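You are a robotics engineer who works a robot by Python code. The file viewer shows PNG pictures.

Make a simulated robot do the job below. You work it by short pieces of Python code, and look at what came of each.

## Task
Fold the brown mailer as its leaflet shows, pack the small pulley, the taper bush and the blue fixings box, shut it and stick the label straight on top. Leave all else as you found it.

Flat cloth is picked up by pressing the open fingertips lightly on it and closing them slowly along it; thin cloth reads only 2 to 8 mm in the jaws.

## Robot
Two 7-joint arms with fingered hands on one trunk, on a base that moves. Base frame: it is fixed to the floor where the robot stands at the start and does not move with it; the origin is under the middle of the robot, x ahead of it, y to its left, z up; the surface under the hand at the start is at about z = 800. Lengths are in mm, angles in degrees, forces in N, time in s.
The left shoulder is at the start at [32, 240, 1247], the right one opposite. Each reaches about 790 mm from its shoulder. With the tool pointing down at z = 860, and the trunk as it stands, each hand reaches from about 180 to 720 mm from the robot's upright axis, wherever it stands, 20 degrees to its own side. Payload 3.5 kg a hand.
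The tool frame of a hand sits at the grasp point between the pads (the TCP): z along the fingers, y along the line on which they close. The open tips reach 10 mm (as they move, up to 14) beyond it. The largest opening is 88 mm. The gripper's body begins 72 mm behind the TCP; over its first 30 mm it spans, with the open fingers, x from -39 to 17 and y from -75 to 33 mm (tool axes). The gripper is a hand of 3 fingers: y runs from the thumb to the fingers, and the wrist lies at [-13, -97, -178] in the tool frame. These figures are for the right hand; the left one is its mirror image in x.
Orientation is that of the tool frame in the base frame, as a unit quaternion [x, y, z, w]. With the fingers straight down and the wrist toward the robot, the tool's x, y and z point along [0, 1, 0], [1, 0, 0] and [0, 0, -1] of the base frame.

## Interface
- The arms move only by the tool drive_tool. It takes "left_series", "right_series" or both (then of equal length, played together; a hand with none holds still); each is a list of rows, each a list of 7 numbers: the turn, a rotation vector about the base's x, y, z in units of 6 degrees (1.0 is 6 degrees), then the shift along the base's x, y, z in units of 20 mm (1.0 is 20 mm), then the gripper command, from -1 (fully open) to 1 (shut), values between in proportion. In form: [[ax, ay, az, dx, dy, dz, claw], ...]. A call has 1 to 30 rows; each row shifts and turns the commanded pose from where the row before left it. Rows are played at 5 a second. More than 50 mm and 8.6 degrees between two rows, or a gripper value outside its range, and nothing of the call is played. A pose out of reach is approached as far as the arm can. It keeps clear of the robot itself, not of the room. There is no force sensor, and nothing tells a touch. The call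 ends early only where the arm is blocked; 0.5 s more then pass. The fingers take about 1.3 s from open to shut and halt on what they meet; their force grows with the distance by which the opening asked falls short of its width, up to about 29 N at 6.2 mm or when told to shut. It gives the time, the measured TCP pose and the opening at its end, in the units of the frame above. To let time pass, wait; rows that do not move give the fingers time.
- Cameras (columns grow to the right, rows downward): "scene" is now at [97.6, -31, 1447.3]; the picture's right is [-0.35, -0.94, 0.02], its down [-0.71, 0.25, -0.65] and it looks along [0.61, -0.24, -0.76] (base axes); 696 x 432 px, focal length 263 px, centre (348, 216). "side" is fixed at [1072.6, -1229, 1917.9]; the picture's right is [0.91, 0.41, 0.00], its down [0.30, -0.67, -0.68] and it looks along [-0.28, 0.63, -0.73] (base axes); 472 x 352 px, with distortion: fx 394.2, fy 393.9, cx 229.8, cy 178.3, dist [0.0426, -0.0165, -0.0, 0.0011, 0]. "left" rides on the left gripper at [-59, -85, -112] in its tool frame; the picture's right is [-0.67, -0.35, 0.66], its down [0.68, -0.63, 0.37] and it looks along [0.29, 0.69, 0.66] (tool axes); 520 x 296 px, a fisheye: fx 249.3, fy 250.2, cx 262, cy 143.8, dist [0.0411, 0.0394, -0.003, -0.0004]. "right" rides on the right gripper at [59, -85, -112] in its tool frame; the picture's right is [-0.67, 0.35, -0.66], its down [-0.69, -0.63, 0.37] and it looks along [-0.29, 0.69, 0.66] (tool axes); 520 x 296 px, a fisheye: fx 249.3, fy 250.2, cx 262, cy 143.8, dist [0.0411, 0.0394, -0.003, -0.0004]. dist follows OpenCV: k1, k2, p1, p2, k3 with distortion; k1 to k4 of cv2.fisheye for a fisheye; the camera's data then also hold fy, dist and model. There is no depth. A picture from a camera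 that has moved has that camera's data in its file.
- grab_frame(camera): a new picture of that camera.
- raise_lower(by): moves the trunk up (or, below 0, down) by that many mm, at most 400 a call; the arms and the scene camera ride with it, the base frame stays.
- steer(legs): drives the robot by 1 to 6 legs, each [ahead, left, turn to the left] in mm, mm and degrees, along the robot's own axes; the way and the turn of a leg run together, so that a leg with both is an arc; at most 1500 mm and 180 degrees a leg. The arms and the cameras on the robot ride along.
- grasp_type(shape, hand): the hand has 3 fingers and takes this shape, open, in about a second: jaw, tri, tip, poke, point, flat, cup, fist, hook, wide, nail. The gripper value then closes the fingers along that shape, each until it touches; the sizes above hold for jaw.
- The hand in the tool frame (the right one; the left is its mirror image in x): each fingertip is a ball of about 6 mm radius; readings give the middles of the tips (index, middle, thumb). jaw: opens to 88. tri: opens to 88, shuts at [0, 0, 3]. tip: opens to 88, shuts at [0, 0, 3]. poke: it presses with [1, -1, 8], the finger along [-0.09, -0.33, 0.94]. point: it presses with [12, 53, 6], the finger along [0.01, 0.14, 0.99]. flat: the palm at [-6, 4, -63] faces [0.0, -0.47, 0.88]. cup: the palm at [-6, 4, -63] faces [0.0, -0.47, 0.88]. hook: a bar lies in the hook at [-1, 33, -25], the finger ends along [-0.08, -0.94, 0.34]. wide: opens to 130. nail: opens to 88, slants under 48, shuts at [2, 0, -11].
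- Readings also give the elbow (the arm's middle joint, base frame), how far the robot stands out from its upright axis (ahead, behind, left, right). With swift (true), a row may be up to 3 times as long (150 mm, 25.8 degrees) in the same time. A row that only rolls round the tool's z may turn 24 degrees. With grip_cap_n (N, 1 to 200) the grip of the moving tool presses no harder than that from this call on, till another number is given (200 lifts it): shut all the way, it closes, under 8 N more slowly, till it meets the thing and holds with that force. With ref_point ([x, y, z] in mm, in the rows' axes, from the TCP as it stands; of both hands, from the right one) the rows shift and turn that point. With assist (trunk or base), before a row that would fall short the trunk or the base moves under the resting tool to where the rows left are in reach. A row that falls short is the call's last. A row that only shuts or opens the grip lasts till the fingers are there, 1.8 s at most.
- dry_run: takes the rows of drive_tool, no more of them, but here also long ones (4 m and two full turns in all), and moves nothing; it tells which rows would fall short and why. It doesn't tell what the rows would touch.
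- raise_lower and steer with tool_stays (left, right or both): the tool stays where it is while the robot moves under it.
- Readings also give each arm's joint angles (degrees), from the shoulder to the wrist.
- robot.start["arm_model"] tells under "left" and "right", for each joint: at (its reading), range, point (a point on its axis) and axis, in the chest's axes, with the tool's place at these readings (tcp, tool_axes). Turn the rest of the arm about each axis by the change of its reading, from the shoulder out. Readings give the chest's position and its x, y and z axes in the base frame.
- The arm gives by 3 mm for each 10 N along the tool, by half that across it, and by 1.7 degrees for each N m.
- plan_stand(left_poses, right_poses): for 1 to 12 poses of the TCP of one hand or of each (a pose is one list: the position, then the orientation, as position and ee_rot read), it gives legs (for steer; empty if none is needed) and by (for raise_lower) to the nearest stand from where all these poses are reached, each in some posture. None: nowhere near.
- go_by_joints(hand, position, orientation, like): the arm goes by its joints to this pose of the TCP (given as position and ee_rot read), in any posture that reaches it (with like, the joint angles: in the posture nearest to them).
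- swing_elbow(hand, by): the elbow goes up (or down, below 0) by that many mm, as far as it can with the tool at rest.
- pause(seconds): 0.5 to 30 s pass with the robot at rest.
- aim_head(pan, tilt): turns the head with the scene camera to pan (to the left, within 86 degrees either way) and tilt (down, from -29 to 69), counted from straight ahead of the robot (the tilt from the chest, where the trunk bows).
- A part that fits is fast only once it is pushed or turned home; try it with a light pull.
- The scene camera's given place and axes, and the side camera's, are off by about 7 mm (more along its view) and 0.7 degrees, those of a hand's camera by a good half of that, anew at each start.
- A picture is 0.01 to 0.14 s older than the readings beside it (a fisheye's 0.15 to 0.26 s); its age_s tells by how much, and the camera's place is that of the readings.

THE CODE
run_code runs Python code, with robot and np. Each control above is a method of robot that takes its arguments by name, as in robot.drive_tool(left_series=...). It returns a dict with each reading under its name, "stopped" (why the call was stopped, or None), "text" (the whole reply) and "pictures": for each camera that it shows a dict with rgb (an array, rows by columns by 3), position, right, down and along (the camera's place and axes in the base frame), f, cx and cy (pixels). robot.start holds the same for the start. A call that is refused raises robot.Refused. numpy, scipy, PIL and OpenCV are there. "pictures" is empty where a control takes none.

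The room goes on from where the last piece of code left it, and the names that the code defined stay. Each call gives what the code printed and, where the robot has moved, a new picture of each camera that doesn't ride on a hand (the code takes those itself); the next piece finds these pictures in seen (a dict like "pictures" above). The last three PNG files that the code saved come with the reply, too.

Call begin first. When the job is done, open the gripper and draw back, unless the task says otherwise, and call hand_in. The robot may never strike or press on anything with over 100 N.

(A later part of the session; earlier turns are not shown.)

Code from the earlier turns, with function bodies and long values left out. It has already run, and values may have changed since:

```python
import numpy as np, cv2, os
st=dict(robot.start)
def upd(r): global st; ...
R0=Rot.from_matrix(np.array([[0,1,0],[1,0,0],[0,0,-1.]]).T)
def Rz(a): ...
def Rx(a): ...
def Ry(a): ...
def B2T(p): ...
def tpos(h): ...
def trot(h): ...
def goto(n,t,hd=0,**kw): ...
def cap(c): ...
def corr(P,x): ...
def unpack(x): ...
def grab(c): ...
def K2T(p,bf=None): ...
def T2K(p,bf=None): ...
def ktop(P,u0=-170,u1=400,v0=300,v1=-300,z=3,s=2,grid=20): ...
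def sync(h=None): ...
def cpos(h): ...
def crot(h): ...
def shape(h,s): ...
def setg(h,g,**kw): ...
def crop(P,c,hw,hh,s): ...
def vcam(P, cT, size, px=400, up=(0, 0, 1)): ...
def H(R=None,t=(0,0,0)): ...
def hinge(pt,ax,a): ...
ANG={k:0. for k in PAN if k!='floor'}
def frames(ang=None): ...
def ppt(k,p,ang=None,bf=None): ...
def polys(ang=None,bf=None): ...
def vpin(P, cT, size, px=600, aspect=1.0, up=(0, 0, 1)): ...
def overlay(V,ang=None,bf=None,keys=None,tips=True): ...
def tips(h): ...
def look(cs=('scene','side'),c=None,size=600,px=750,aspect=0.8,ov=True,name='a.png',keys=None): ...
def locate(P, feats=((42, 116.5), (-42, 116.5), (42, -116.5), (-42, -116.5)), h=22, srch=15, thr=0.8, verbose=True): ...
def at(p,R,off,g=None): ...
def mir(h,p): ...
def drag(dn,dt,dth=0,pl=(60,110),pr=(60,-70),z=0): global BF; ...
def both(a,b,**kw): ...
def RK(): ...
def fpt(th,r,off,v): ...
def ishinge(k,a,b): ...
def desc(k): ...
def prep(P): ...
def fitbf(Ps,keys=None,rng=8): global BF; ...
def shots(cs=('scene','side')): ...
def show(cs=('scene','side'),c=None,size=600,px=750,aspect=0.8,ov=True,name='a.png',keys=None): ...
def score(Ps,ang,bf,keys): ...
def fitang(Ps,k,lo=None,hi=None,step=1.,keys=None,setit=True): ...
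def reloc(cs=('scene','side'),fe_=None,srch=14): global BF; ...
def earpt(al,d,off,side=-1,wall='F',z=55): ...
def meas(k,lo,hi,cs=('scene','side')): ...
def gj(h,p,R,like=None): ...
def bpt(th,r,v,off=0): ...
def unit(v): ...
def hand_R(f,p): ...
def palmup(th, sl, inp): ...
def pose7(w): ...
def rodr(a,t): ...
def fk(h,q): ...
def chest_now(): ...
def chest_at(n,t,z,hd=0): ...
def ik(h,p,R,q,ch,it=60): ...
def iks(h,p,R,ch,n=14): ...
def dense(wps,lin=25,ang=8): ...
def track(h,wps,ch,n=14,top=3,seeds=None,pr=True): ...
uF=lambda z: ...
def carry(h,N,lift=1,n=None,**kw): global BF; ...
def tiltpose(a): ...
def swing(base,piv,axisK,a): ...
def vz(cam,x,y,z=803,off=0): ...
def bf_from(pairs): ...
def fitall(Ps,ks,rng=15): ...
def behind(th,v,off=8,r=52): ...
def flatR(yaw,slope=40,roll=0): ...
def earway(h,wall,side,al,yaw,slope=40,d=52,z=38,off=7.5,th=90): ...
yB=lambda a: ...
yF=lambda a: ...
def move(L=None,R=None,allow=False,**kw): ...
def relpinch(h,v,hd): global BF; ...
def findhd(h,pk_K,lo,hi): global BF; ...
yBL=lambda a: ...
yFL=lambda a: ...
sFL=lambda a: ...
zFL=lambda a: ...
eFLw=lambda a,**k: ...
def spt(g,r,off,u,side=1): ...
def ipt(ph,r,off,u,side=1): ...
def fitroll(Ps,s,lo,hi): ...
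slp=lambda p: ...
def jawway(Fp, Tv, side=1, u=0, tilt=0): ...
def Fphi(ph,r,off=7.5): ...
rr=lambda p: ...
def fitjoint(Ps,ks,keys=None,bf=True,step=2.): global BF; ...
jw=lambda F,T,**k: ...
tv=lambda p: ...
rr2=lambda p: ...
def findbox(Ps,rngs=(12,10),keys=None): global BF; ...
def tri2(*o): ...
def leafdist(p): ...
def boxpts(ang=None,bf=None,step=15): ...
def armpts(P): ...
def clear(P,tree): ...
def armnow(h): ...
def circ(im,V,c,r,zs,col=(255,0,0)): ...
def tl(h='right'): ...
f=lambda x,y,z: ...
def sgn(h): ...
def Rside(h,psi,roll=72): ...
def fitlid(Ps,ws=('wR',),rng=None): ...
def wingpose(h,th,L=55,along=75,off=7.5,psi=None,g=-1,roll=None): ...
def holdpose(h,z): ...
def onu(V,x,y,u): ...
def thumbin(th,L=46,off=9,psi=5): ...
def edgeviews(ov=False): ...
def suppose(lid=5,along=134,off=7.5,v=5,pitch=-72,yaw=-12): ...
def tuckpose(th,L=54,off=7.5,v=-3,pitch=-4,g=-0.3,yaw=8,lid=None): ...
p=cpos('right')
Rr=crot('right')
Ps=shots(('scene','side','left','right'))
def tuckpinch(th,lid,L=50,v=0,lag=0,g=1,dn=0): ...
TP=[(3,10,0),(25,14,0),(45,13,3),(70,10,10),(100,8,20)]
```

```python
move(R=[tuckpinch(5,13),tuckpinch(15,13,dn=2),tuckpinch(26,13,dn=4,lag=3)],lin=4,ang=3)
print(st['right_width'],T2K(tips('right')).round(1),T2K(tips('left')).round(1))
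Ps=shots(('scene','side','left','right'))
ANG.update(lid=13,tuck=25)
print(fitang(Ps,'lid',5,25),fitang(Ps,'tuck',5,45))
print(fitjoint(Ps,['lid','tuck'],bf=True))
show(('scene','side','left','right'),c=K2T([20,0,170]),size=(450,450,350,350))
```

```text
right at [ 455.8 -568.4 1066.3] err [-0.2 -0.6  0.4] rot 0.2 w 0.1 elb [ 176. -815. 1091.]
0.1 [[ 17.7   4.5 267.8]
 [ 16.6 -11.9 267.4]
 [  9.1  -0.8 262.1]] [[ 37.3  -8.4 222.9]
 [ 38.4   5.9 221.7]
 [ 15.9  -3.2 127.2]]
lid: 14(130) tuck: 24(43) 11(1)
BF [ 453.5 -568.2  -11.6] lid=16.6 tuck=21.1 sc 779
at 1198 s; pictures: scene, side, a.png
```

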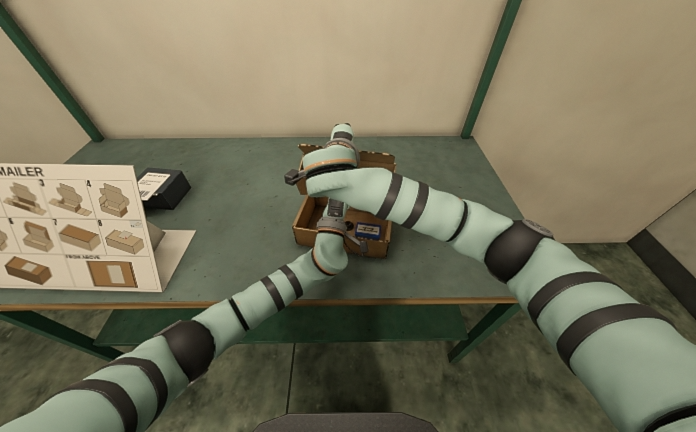

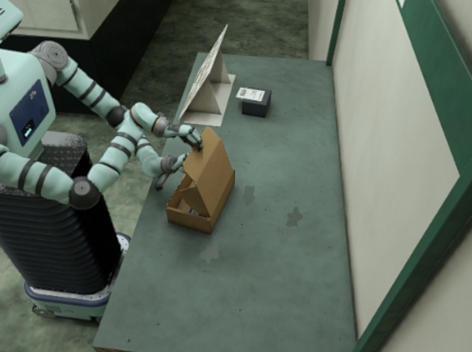

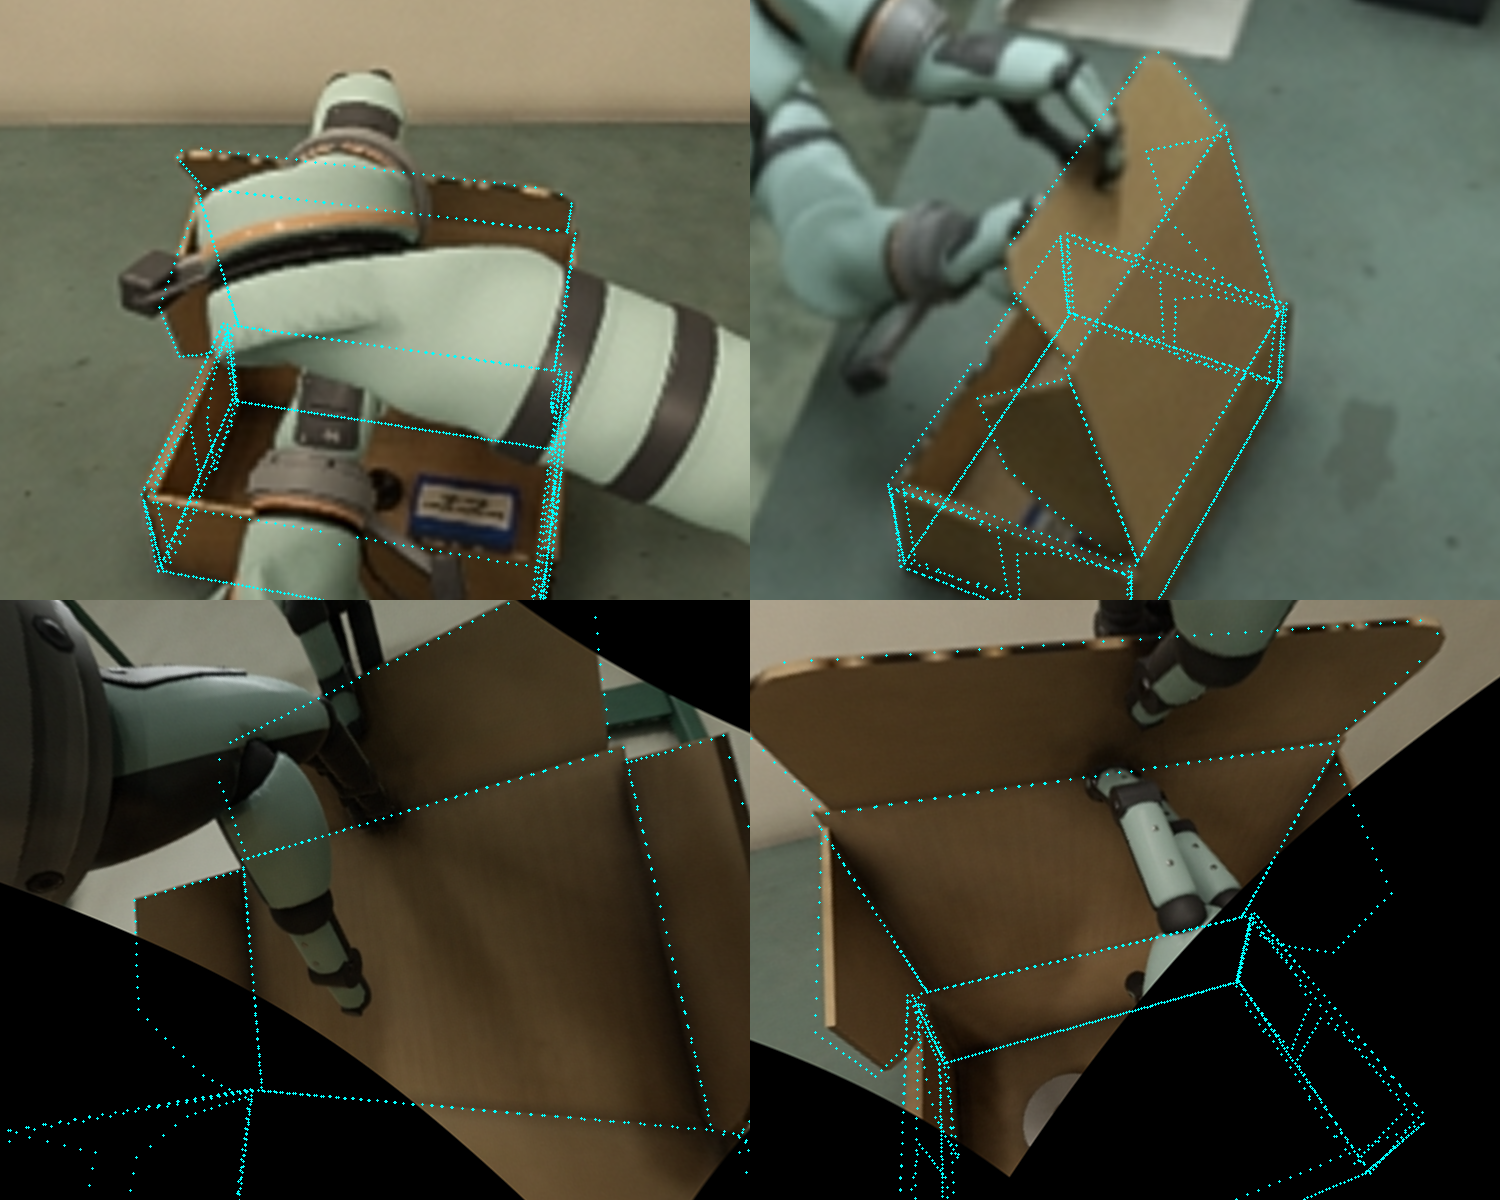

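```python
print(T2K(tpos('right')+trot('right').apply([0,0,3])).round(1))
pl=cpos('left');Rl=crot('left');ex=RK().apply([1,0,0]);ey=RK().apply([0,1,0])
move(R=[tuckpinch(32,15,L=47,lag=6,dn=3),tuckpinch(48,12,L=47,lag=10,dn=2)],L=[(pl-4*ex+[0,0,-3],Rl,-1),(pl-45*ex+[0,0,-22],RK()*Ry(-68)*R0,-1)],lin=4,ang=3)
print(st['right_width'],T2K(tips('right')).round(1))
Ps=shots(('scene','side','left','right'))
ANG.update(lid=12,tuck=46)
print(fitang(Ps,'lid',0,28),fitang(Ps,'tuck',15,70))
print(fitjoint(Ps,['lid','tuck'],bf=True))
show(('scene','side','left','right'),c=K2T([20,0,170]),size=(450,450,350,350))
```

```text
[  4.    0.3 263.9]
left at [ 425.3 -563.2  952.6] err [ 0.4 -0.3 -0.1] rot 0.3 w 81.7 elb [  55. -285.  943.]
right at [ 452.4 -567.5 1057.2] err [-5.1  1.5  4.6] rot 0.8 w 0.1 elb [ 168. -813. 1077.]
0.1 [[  5.1   6.1 259.5]
 [  4.5  -6.7 260.4]
 [ -2.1   0.3 252.6]]
lid: 14(297) 1(-26) tuck: 44(61) 15(0)
BF [ 457.9 -568.1  -12. ] lid=15.5 tuck=41.0 sc 878
at 1207 s; pictures: scene, side, a.png
```

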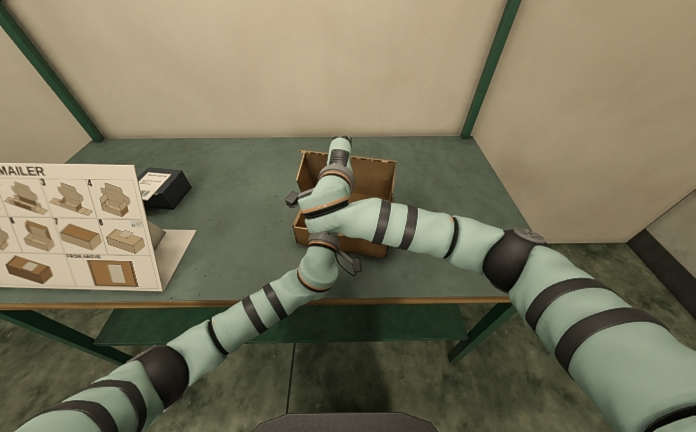

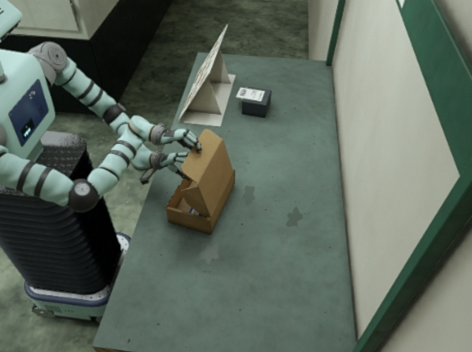

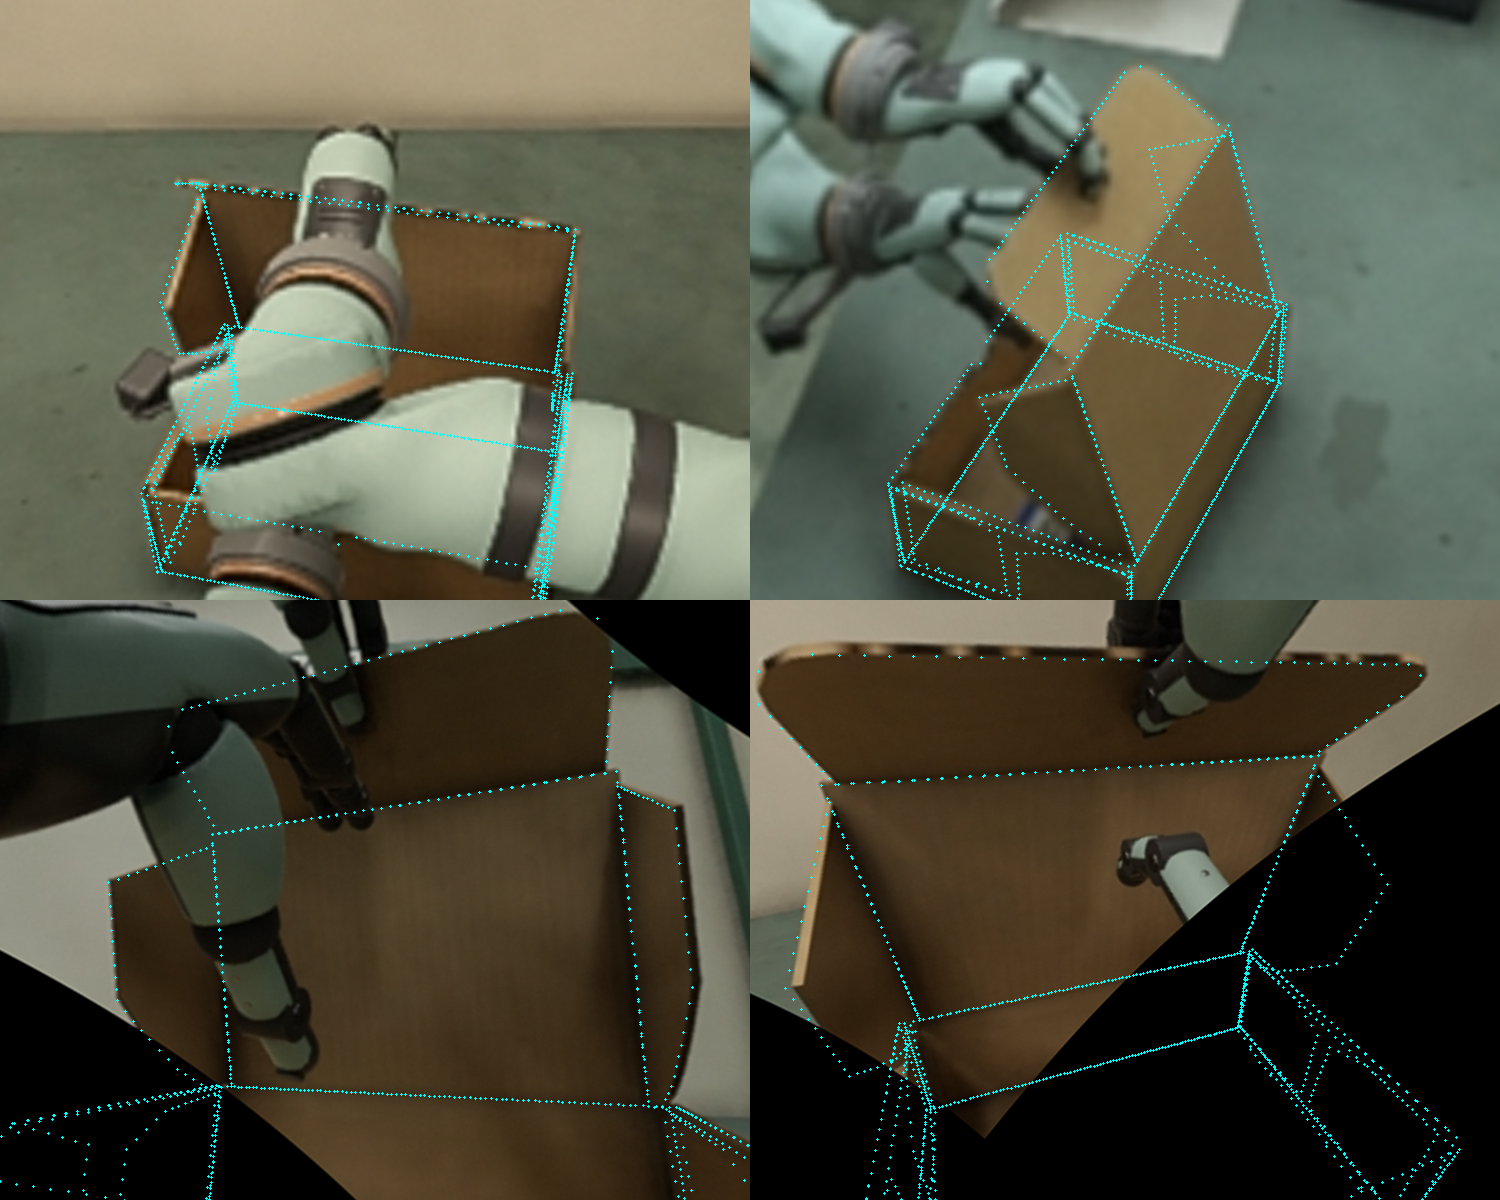

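```python
pl=cpos('left');Rl=crot('left')
move(L=[(pl-50*ex+[0,0,-8],Rl,-1),(pl-70*ex+90*ey+[0,0,0],RK()*Ry(-55)*R0,-0.5),(K2T([-90,215,150]),RK()*Rz(-25)*Ry(-30)*R0,0)],lin=20,free=True)
move(R=[tuckpinch(58,14,L=48,lag=12,dn=2),tuckpinch(78,14,L=48,lag=16,dn=2)],lin=4,ang=3)
print(st['right_width'],T2K(tips('right')).round(1),st['right_joint angles'])
Ps=shots(('scene','side','left','right'))
ANG.update(lid=14,tuck=74)
print(fitang(Ps,'lid',0,28),fitang(Ps,'tuck',45,100))
print(fitjoint(Ps,['lid','tuck'],bf=True))
show(('scene','side','left','right'),c=K2T([20,0,170]),size=(450,450,400,350))
```

```text
left at [ 413.4 -339.8  947.5] err [-1.1 -0.7 -2.5] rot 0.2 w 44.0 elb [  59.  -81. 1169.]
right at [ 447.7 -566.7 1028.5] err [-1.3 -0.5  3.5] rot 0.6 w 0.1 elb [ 155. -802. 1043.]
0.1 [[ -6.    4.3 232. ]
 [ -6.3  -9.8 234. ]
 [ -8.5  -0.3 223.4]] [65.2, 14.3, -76.6, 75.6, -15.8, -111.7, 137.9]
lid: 14(320) 1(-12) tuck: 75(89) 92(1)
BF [ 459.1 -569.2  -11.4] lid=14.3 tuck=74.3 sc 1201
at 1215 s; pictures: scene, side, a.png
```

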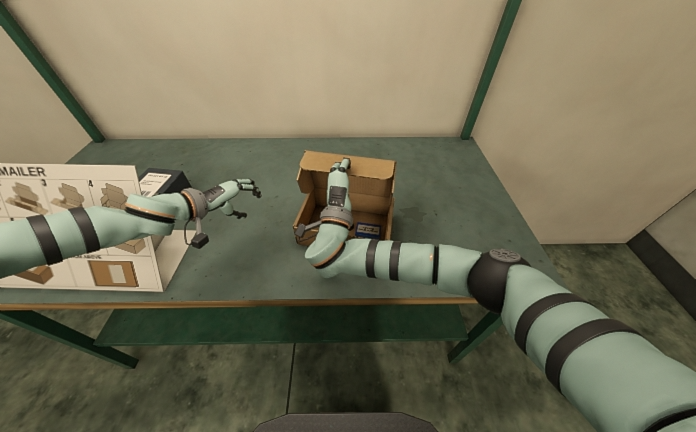

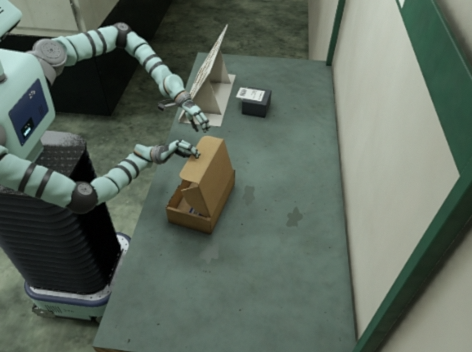

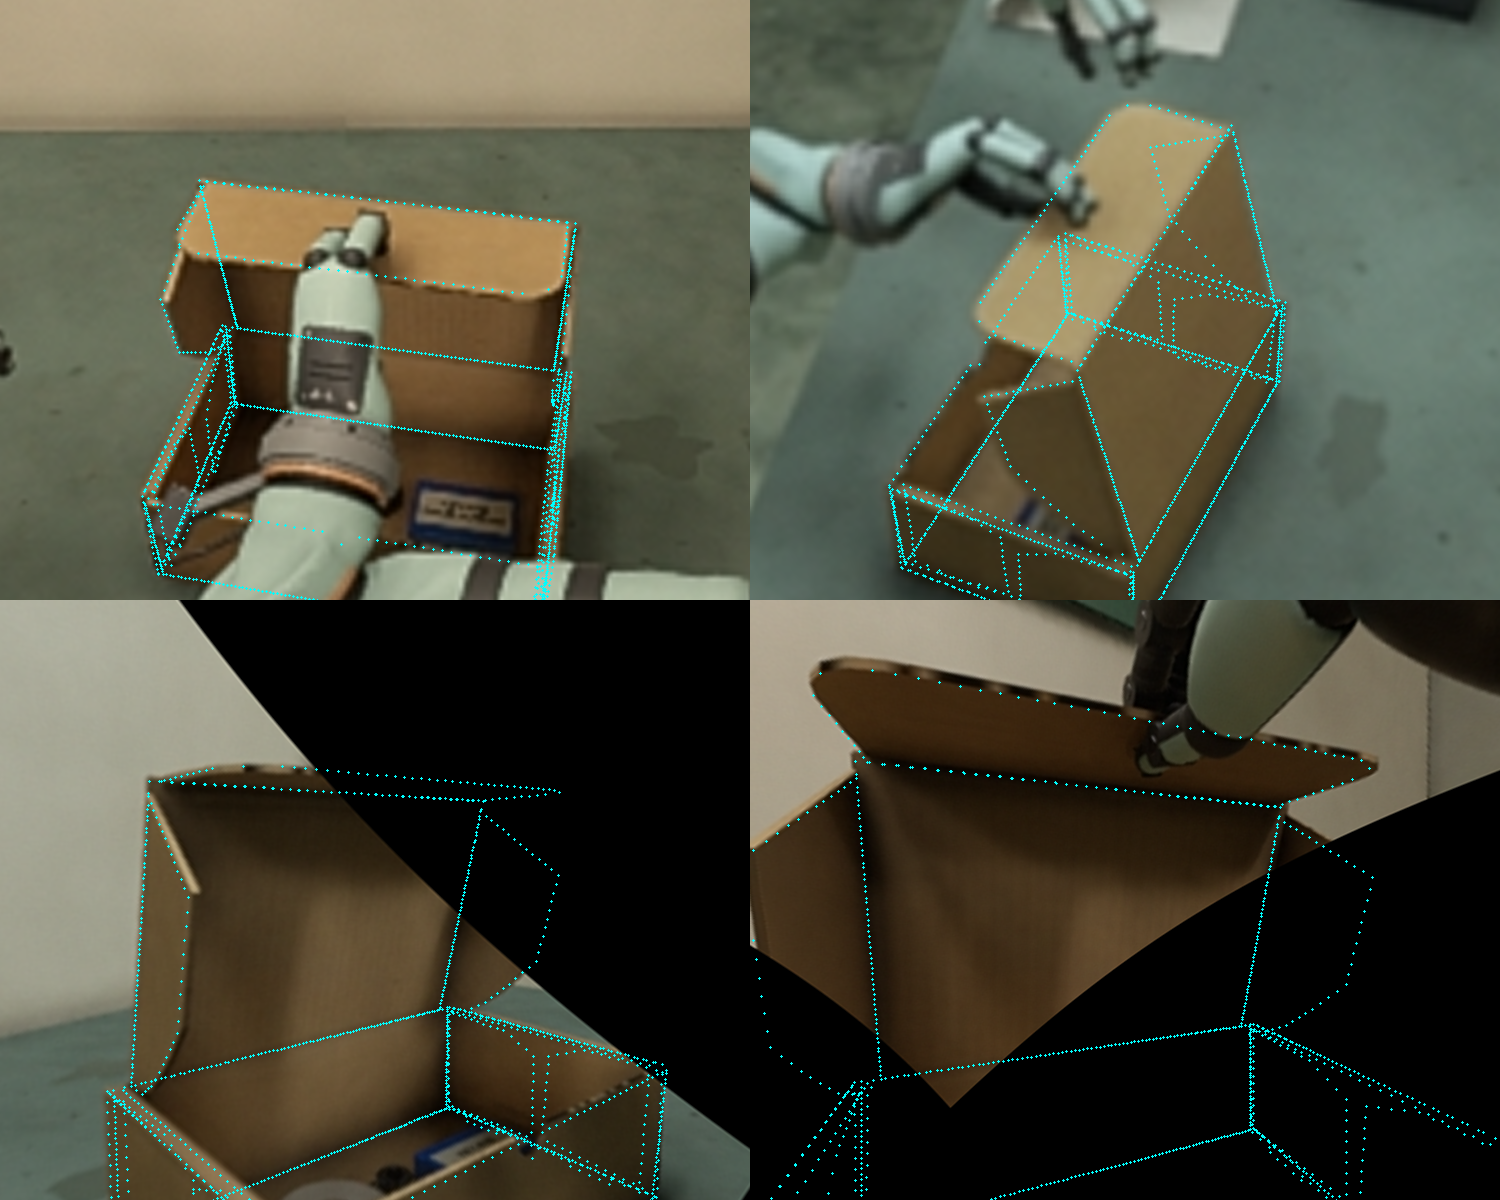

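```python
move(R=[tuckpinch(90,13,L=48,lag=19,dn=2),tuckpinch(104,12,L=48,lag=24,dn=2)],lin=4,ang=3)
Ps=shots(('scene','side','left','right'))
print(st['right_joint angles'])
move(R=[tuckpinch(90,13,L=48,lag=17),tuckpinch(72,13,L=48,lag=12)],lin=5,ang=4)
setg('right',0.2)
p=cpos('right');Rr=crot('right')
move(R=[(p+Rr.apply([0,0,-55]),Rr,0.2)],lin=15)
ANG.update(lid=12,tuck=102)
print(fitang(Ps,'lid',0,28),fitang(Ps,'tuck',85,125))
Ps=shots(('scene','side','left','right'))
ANG.update(lid=12,tuck=70)
print(fitang(Ps,'lid',0,28),fitang(Ps,'tuck',45,100))
print(fitjoint(Ps,['lid','tuck','wL','wR'],bf=True))
show(('scene','side','left','right'),c=K2T([20,0,170]),size=(450,450,400,350))
```

```text
right at [ 456.6 -568.8 1010.2] err [-3.4  0.6  4.2] rot 1.3 w 0.1 elb [ 142. -762. 1030.]
[64.3, 6.8, -82.4, 52.2, -28.9, -114.8, 156.2]
right at [ 453.5 -568.5 1033.8] err [ 0.5 -0.5  0.2] rot 0.7 w 0.1 elb [ 161. -807. 1054.]
right at [ 399.6 -559.2 1048.2] err [-1.8 -1.6 -1.5] rot 0.2 w 35.3 elb [ 152. -817. 1039.]
lid: 13(334) tuck: 96(110) 125(-4)
lid: 8(275) 19(7) tuck: 66(76) 48(8)
BF [ 459.7 -570.8  -11.5] lid=9.0 tuck=64.3 wL=83.6 wR=90.0 sc 1218
at 1222 s; pictures: scene, side, a.png
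```

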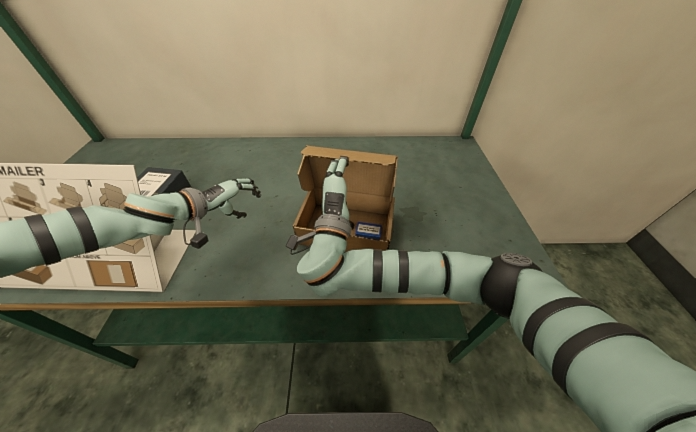

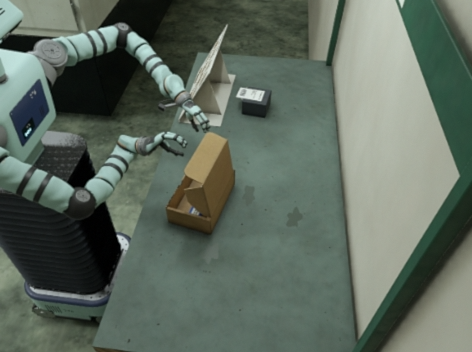

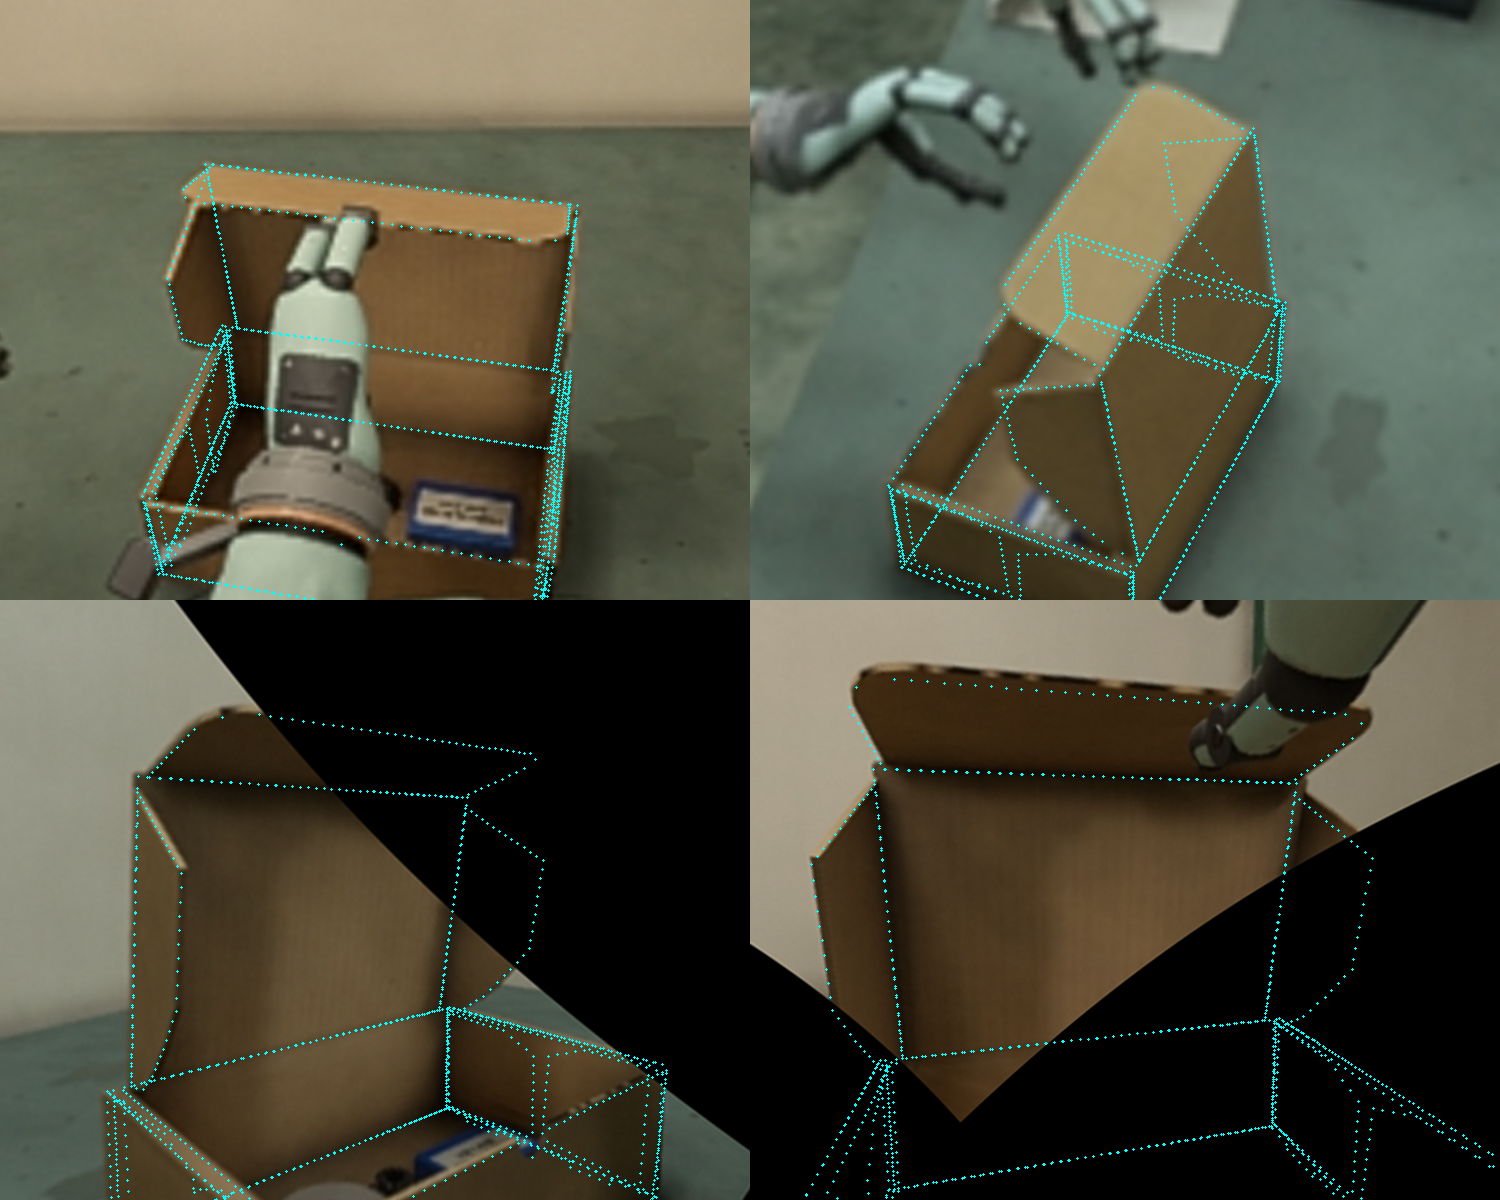

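```python
def ridge(al,dn=0,up_=0,th=66):
    p=ppt('tuck',[310+16,0,1.5-7.5],{'lid':al,'tuck':th})+[0,0,up_-dn]
    return at(p,RK()*R0,[0,-17,2.5],0.5)
def lidpress(al,s=58,off=7.5,tilt=15,yaw=80,v=0):
    p=ppt('lid',[156+s,v,1.5-off],{'lid':al})
    return at(p,RK()*Ry(tilt)*Rz(yaw)*R0,[0,0,3],0.9)
def guide(al,th,L=42,off=7.5,pitch=-55,yaw=0,v=0):
    p=ppt('tuck',[310+L,v,1.5-off],{'lid':al,'tuck':th})
    return at(p,RK()*Rz(yaw)*Ry(pitch)*R0,[2,19,3],0.4)
for st_ in ((-167,-567,1190,0),(-128,-451,1190,-11.5),(-110,-520,1190,-11.5),(-80,-520,1230,-11.5),(-100,-567,1230,0)):
    ch=chest_at(*st_);print(st_)
    track('left',[ridge(9,up_=30),ridge(30),ridge(55),guide(52,64,off=30),guide(52,107),guide(68,107)],ch,n=10,top=1)
    track('right',[lidpress(55,off=60),lidpress(55),lidpress(80),lidpress(90,s=135,tilt=0)],ch,n=10,top=1)
```

```text
(-167, -567, 1190, 0)
True 32 q0 [ 92.  10. -36.  38.  64. -87.  53.] q1 [ 39.  25. -66.  94. -38. -69. 117.] elb [  62. -395.  956.] [ 193. -226. 1187.]
(-128, -451, 1190, -11.5)
True 33 q0 [  85.   11.  -32.   55.   60. -105.   74.] q1 [  47.   20.  -79.   93.  -19. -101.  131.] elb [ 183. -336.  971.] [ 261. -214. 1154.]
(-110, -520, 1190, -11.5)
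True 19 q0 [  70.    8.  -12.   76.   53. -124.   72.] q1 [ 28.  27. -65. 106. -37. -86. 117.] elb [ 133. -384.  933.] [ 264. -217. 1082.]
(-80, -520, 1230, -11.5)
True 22 q0 [  69.   23.  -38.   82.   68. -112.   86.] q1 [  37.   28.  -84.   99.  -25. -103.  137.] elb [ 192. -315.  999.] [ 302. -216. 1144.]
(-100, -567, 1230, 0)
True 27 q0 [ 77.  16. -42.  66.  66. -97.  70.] q1 [ 35.  26. -77.  95. -39. -80. 128.] elb [ 106. -343.  993.] [ 244. -216. 1171.]
at 1222 s; pictures: none, as the robot has not moved
```

```python
def lidpress(al,s=58,off=7.5,tilt=15,yaw=80,v=0,lean=0):
    p=ppt('lid',[156+s,v,1.5-off],{'lid':al})
    return at(p,RK()*Ry(tilt)*Rx(lean)*Rz(yaw)*R0,[0,0,3],0.9)
for st_ in ((-100,-520,1190,-11.5),(-60,-567,1230,0),(-60,-600,1200,0)):
    ch=chest_at(*st_);print(st_)
    for yaw,tilt,lean in ((80,15,0),(80,10,15),(80,0,20),(65,10,10),(65,0,20),(50,10,10)):
        p,Rr,_=lidpress(55,yaw=yaw,tilt=tilt,lean=lean)
        S=iks('right',p,Rr,ch,6)
        print('  ',yaw,tilt,lean,[(round(m),q.round(0).tolist(),e.round(0).tolist()) for m,q,e,w in S[:1]])
```

```text
(-100, -520, 1190, -11.5)
   80 15 0 []
   80 10 15 [(14, [86.0, 8.0, -79.0, 16.0, -57.0, 74.0, 89.0], [210.0, -756.0, 1133.0])]
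   80 0 20 [(36, [68.0, 13.0, -38.0, 44.0, -102.0, 69.0, 100.0], [184.0, -809.0, 1071.0])]
   65 10 10 [(37, [77.0, 14.0, -54.0, 41.0, -101.0, 67.0, 128.0], [201.0, -799.0, 1110.0])]
   65 0 20 [(44, [73.0, 24.0, -64.0, 57.0, 120.0, -43.0, -27.0], [185.0, -852.0, 1098.0])]
   50 10 10 [(40, [74.0, 17.0, -52.0, 53.0, 96.0, -64.0, 11.0], [194.0, -815.0, 1097.0])]
(-60, -567, 1230, 0)
   80 15 0 [(40, [65.0, 17.0, -41.0, 47.0, 107.0, -84.0, -13.0], [262.0, -815.0, 1111.0])]
   80 10 15 [(46, [83.0, 34.0, -101.0, 61.0, -26.0, 37.0, 103.0], [282.0, -868.0, 1202.0])]
   80 0 20 [(50, [51.0, 28.0, -44.0, 70.0, -104.0, 54.0, 122.0], [222.0, -890.0, 1067.0])]
   65 10 10 [(47, [55.0, 24.0, -42.0, 69.0, 91.0, -66.0, 4.0], [236.0, -867.0, 1078.0])]
   65 0 20 [(57, [55.0, 34.0, -56.0, 78.0, 90.0, -38.0, -4.0], [227.0, -913.0, 1088.0])]
   50 10 10 [(57, [67.0, 34.0, -69.0, 76.0, 87.0, -48.0, 32.0], [260.0, -893.0, 1140.0])]
(-60, -600, 1200, 0)
   80 15 0 [(45, [89.0, 25.0, -92.0, 53.0, -62.0, 57.0, 127.0], [301.0, -850.0, 1181.0])]
   80 10 15 [(44, [58.0, 21.0, -38.0, 66.0, 102.0, -70.0, -13.0], [251.0, -882.0, 1048.0])]
   80 0 20 [(47, [53.0, 24.0, -39.0, 75.0, 95.0, -59.0, -19.0], [234.0, -904.0, 1031.0])]
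   65 10 10 [(15, [53.0, 13.0, -25.0, 72.0, -149.0, 83.0, 144.0], [234.0, -850.0, 1018.0])]
   65 0 20 [(49, [86.0, 40.0, -98.0, 83.0, 91.0, -7.0, 15.0], [288.0, -925.0, 1189.0])]
   50 10 10 [(46, [59.0, 23.0, -44.0, 78.0, 76.0, -71.0, 37.0], [252.0, -889.0, 1052.0])]
at 1222 s; pictures: none, as the robot has not moved
```

```python
def lidpress(al,s=58,off=7.5,tilt=10,yaw=65,v=0,lean=10):
    p=ppt('lid',[156+s,v,1.5-off],{'lid':al})
    return at(p,RK()*Ry(tilt)*Rx(lean)*Rz(yaw)*R0,[0,0,3],0.9)
ex=RK().apply([1,0,0]);ey=RK().apply([0,1,0])
p=cpos('right');Rr=crot('right')
move(R=[(p-15*ex-70*ey+[0,0,15],RK()*Ry(-45)*R0,0.9),(K2T([-50,-210,240]),RK()*Rz(20)*Ry(-10)*R0,0.9)],L=[None,(K2T([-60,150,270]),RK()*Rz(-10)*Ry(-10)*R0,0.5)],free=True)
upd(robot.raise_lower(by=40));sync()
goto(-62,-567,0,tool_stays='both');sync()
print(st['left_joint angles'],st['right_joint angles'],B2T(st['left_elbow']).round(0),tpos('left'),tpos('right'))
ch=chest_now()
track('left',[(tpos('left'),trot('left'),0),ridge(9,up_=30),ridge(30),ridge(55),guide(52,64,off=30),guide(52,107),guide(68,107)],ch,seeds=[np.array(st['left_joint angles'])])
track('right',[(tpos('right'),trot('right'),0),lidpress(55,off=60),lidpress(55),lidpress(80),lidpress(90,s=135,tilt=0)],ch,seeds=[np.array(st['right_joint angles'])])
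upd(robot.aim_head(pan=0,tilt=47))
look(('scene','side'),c=K2T([20,0,150]),size=500)
```

```text
left at [ 430.5 -412.1 1071. ] err [-0.3 -0.2  1. ] rot 0.5 w 22.0 elb [ 113. -202. 1371.]
right at [ 370.6 -769.  1037.5] err [ 1.9 -2.4 -2.5] rot 0.4 w 4.2 elb [   88. -1022.  1101.]
robot [ -55.84 -569.      0.3 ]
[97.3, 75.5, -89.5, 124.0, 72.2, -56.1, 80.8] [47.9, 70.9, -37.6, 139.4, 73.9, -96.4, 94.8] [ 177. -112. 1333.] [ 432.09 -412.87 1110.  ] [ 369.31 -766.88 1079.5 ]
True 2 q0 [ 97.  76. -90. 124.  72. -56.  81.] q1 [  64.   22. -117.  100.    6. -125.  170.] elb [ 180. -306. 1086.] [ 286. -112. 1332.]
True 5 q0 [ 48.  71. -38. 139.  74. -96.  95.] q1 [ 44.  31. -53.  97.  63. -56.  25.] elb [  141. -1061.  1044.] [ 259. -863. 1187.]
at 1231 s; pictures: scene, side, a.png
```

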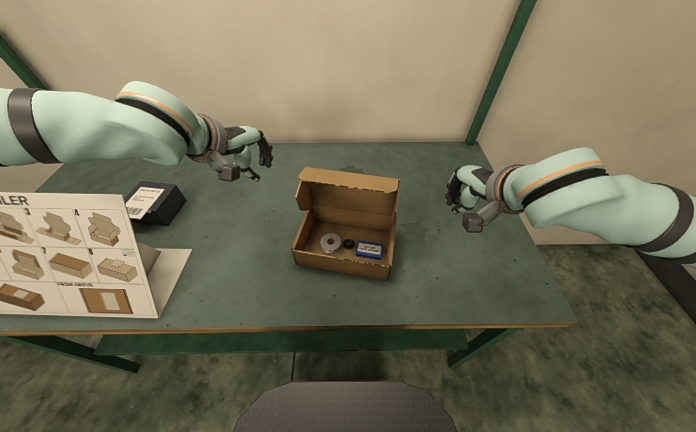

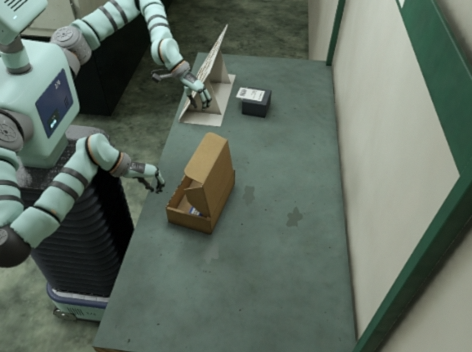

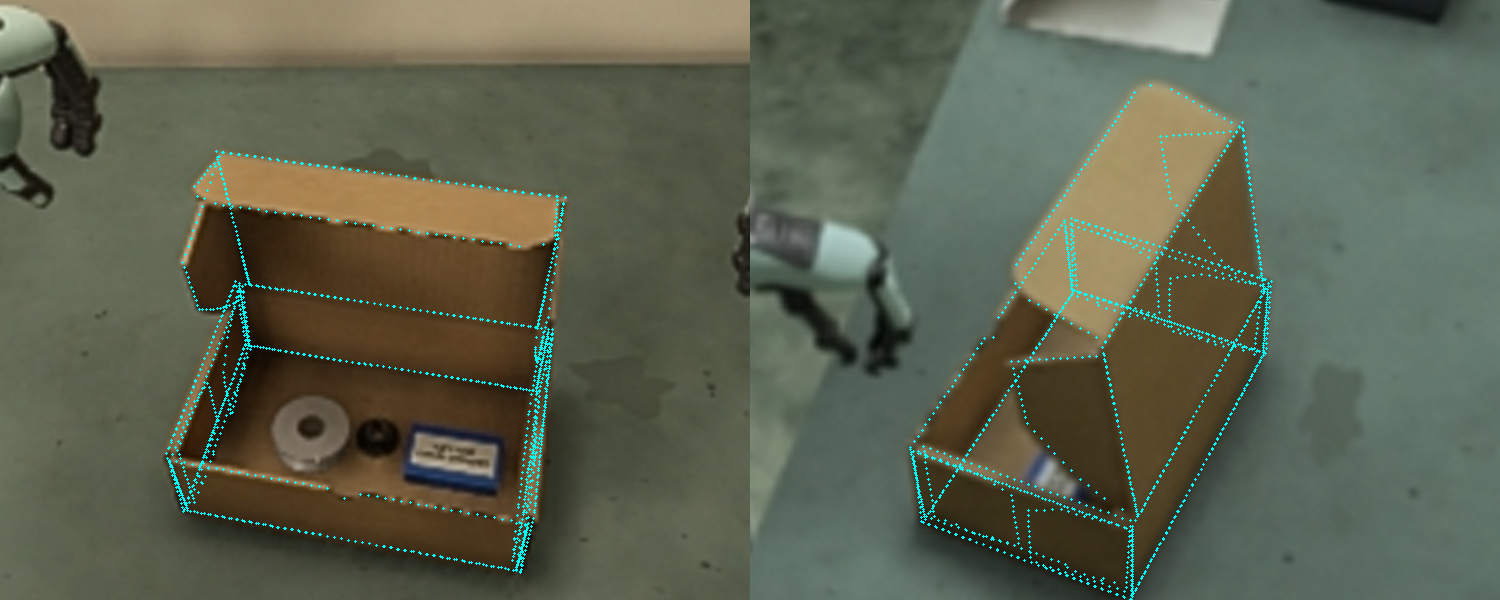

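```python
move(L=[ridge(9,up_=45,th=64)],free=True)
print(B2T(st['left_elbow']).round(0))
upd(robot.swing_elbow(hand='left',by=-170));sync('left')
print(B2T(st['left_elbow']).round(0),st['left_joint angles'])
move(L=[ridge(9,up_=10,th=64)],free=True,lin=12)
move(R=[(K2T([10,-215,170]),RK()*Rz(20)*Ry(-10)*R0,0.9)],free=True)
print(T2K(tips('left')).round(1))
look(('scene','side','left','right'),c=K2T([20,0,170]),size=(450,450,350,400))
```

```text
left at [ 517.6 -582.4 1091.2] err [0.2 0.3 1.2] rot 0.4 w 22.0 elb [ 279. -303. 1324.]
[ 279. -303. 1324.]
[ 275. -335. 1147.] [71.9, 15.9, -37.0, 80.2, 68.9, -112.0, 79.1]
left at [ 514.8 -580.7 1055.3] err [-2.6  1.9  0.3] rot 0.2 w 22.0 elb [ 269. -329. 1129.]
right at [ 428.2 -783.7  970.1] err [ 1.7 -0.2  0.1] rot 0.2 w 4.2 elb [  132. -1044.  1119.]
[[ 74.1  -3.1 251. ]
 [ 74.4  11.3 251.5]
 [ 39.5   2.4 250.9]]
at 1238 s; pictures: scene, side, a.png
```

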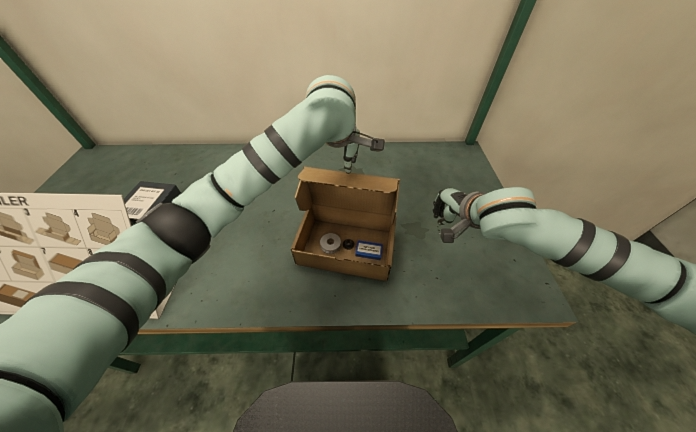

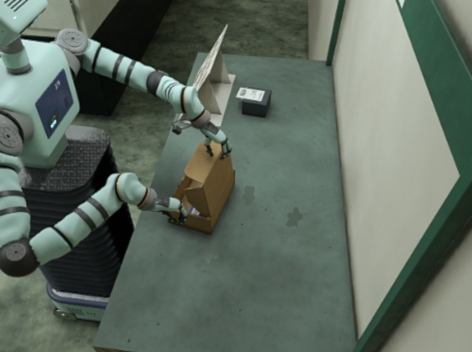

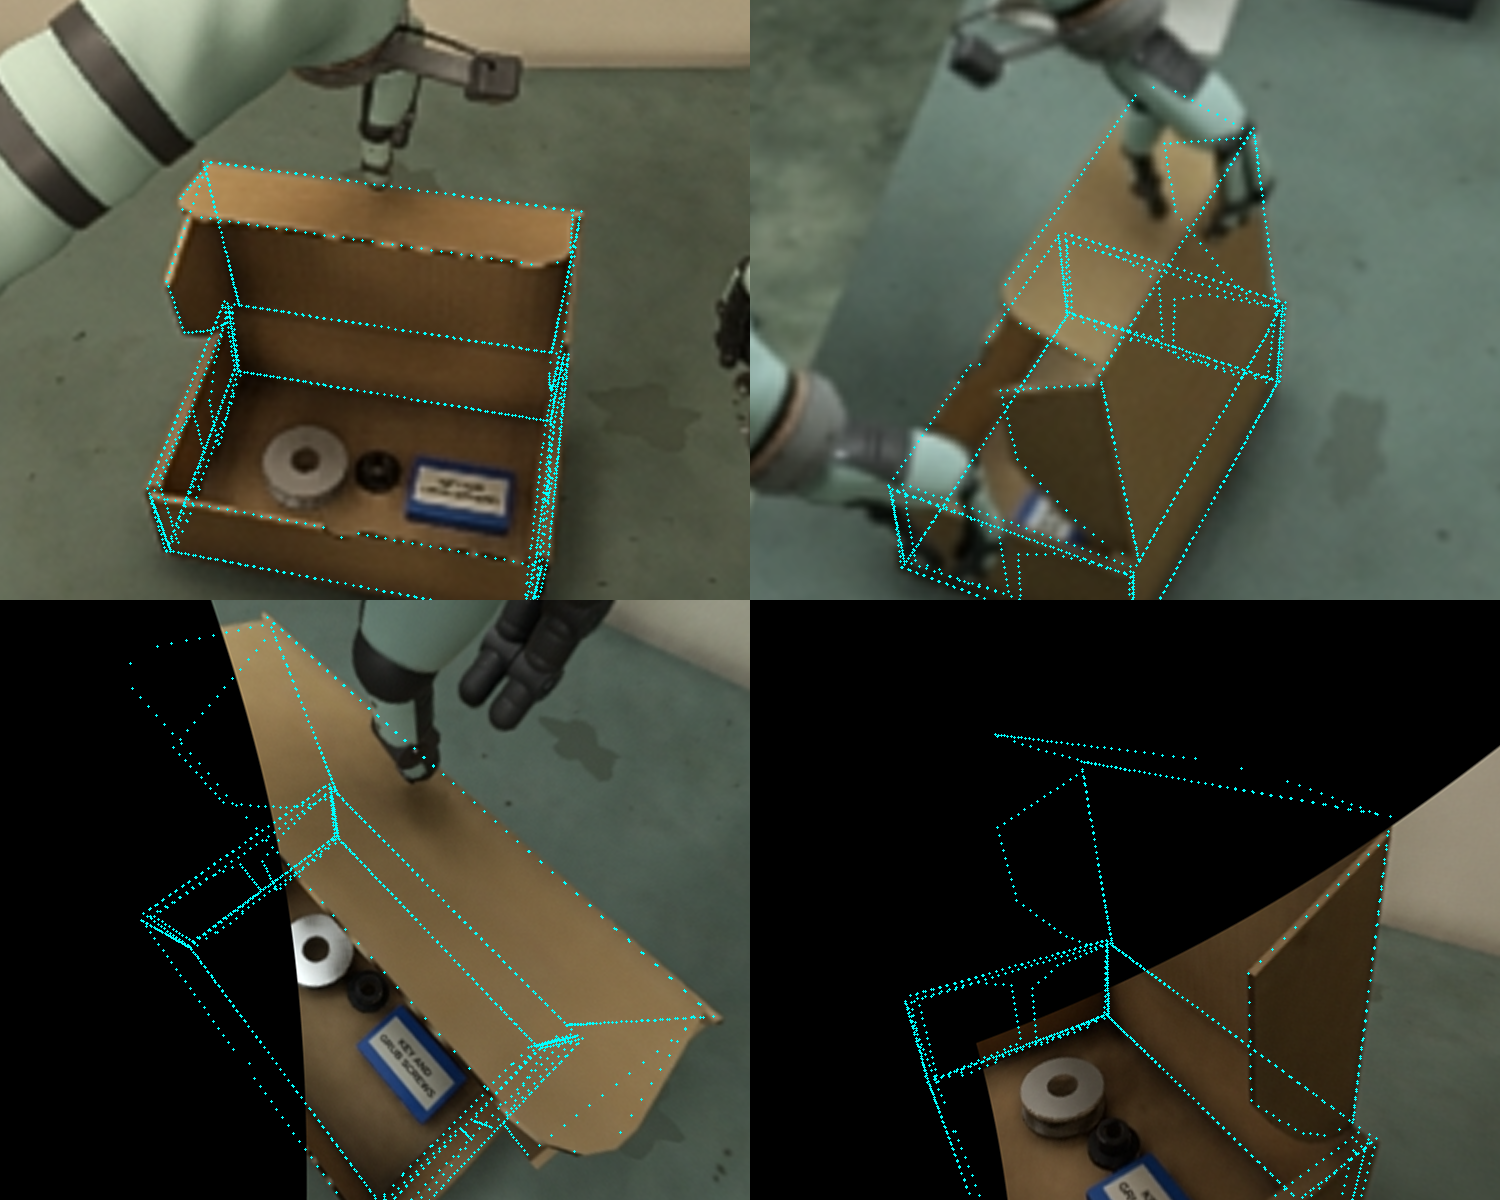

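```python
move(L=[ridge(9,dn=0,th=64),ridge(10,dn=4),ridge(16,dn=5,th=68),ridge(24,dn=4,th=68),ridge(33,dn=3,th=68)],lin=4)
print(T2K(tips('left')).round(1))
Ps=shots(('scene','side','left','right'))
ANG.update(lid=32,tuck=66)
print(fitang(Ps,'lid',15,45),fitang(Ps,'tuck',50,90))
print(fitjoint(Ps,['lid','tuck','wL','wR'],bf=True))
show(('scene','side','left','right'),c=K2T([0,0,130]),size=(420,420,350,400))
```

```text
left at [ 454.1 -568.2 1012.5] err [-0.7  1.7  1. ] rot 0.5 w 23.8 elb [ 244. -300. 1083.]
[[ 10.7  -3.9 209.4]
 [ 10.9  10.5 209.9]
 [-22.4   1.8 209.8]]
lid: 34(231) 17(-14) tuck: 74(36)
BF [ 459.1 -570.4  -11.5] lid=34.3 tuck=72.1 wL=84.5 wR=91.6 sc 905
at 1243 s; pictures: scene, side, a.png
```

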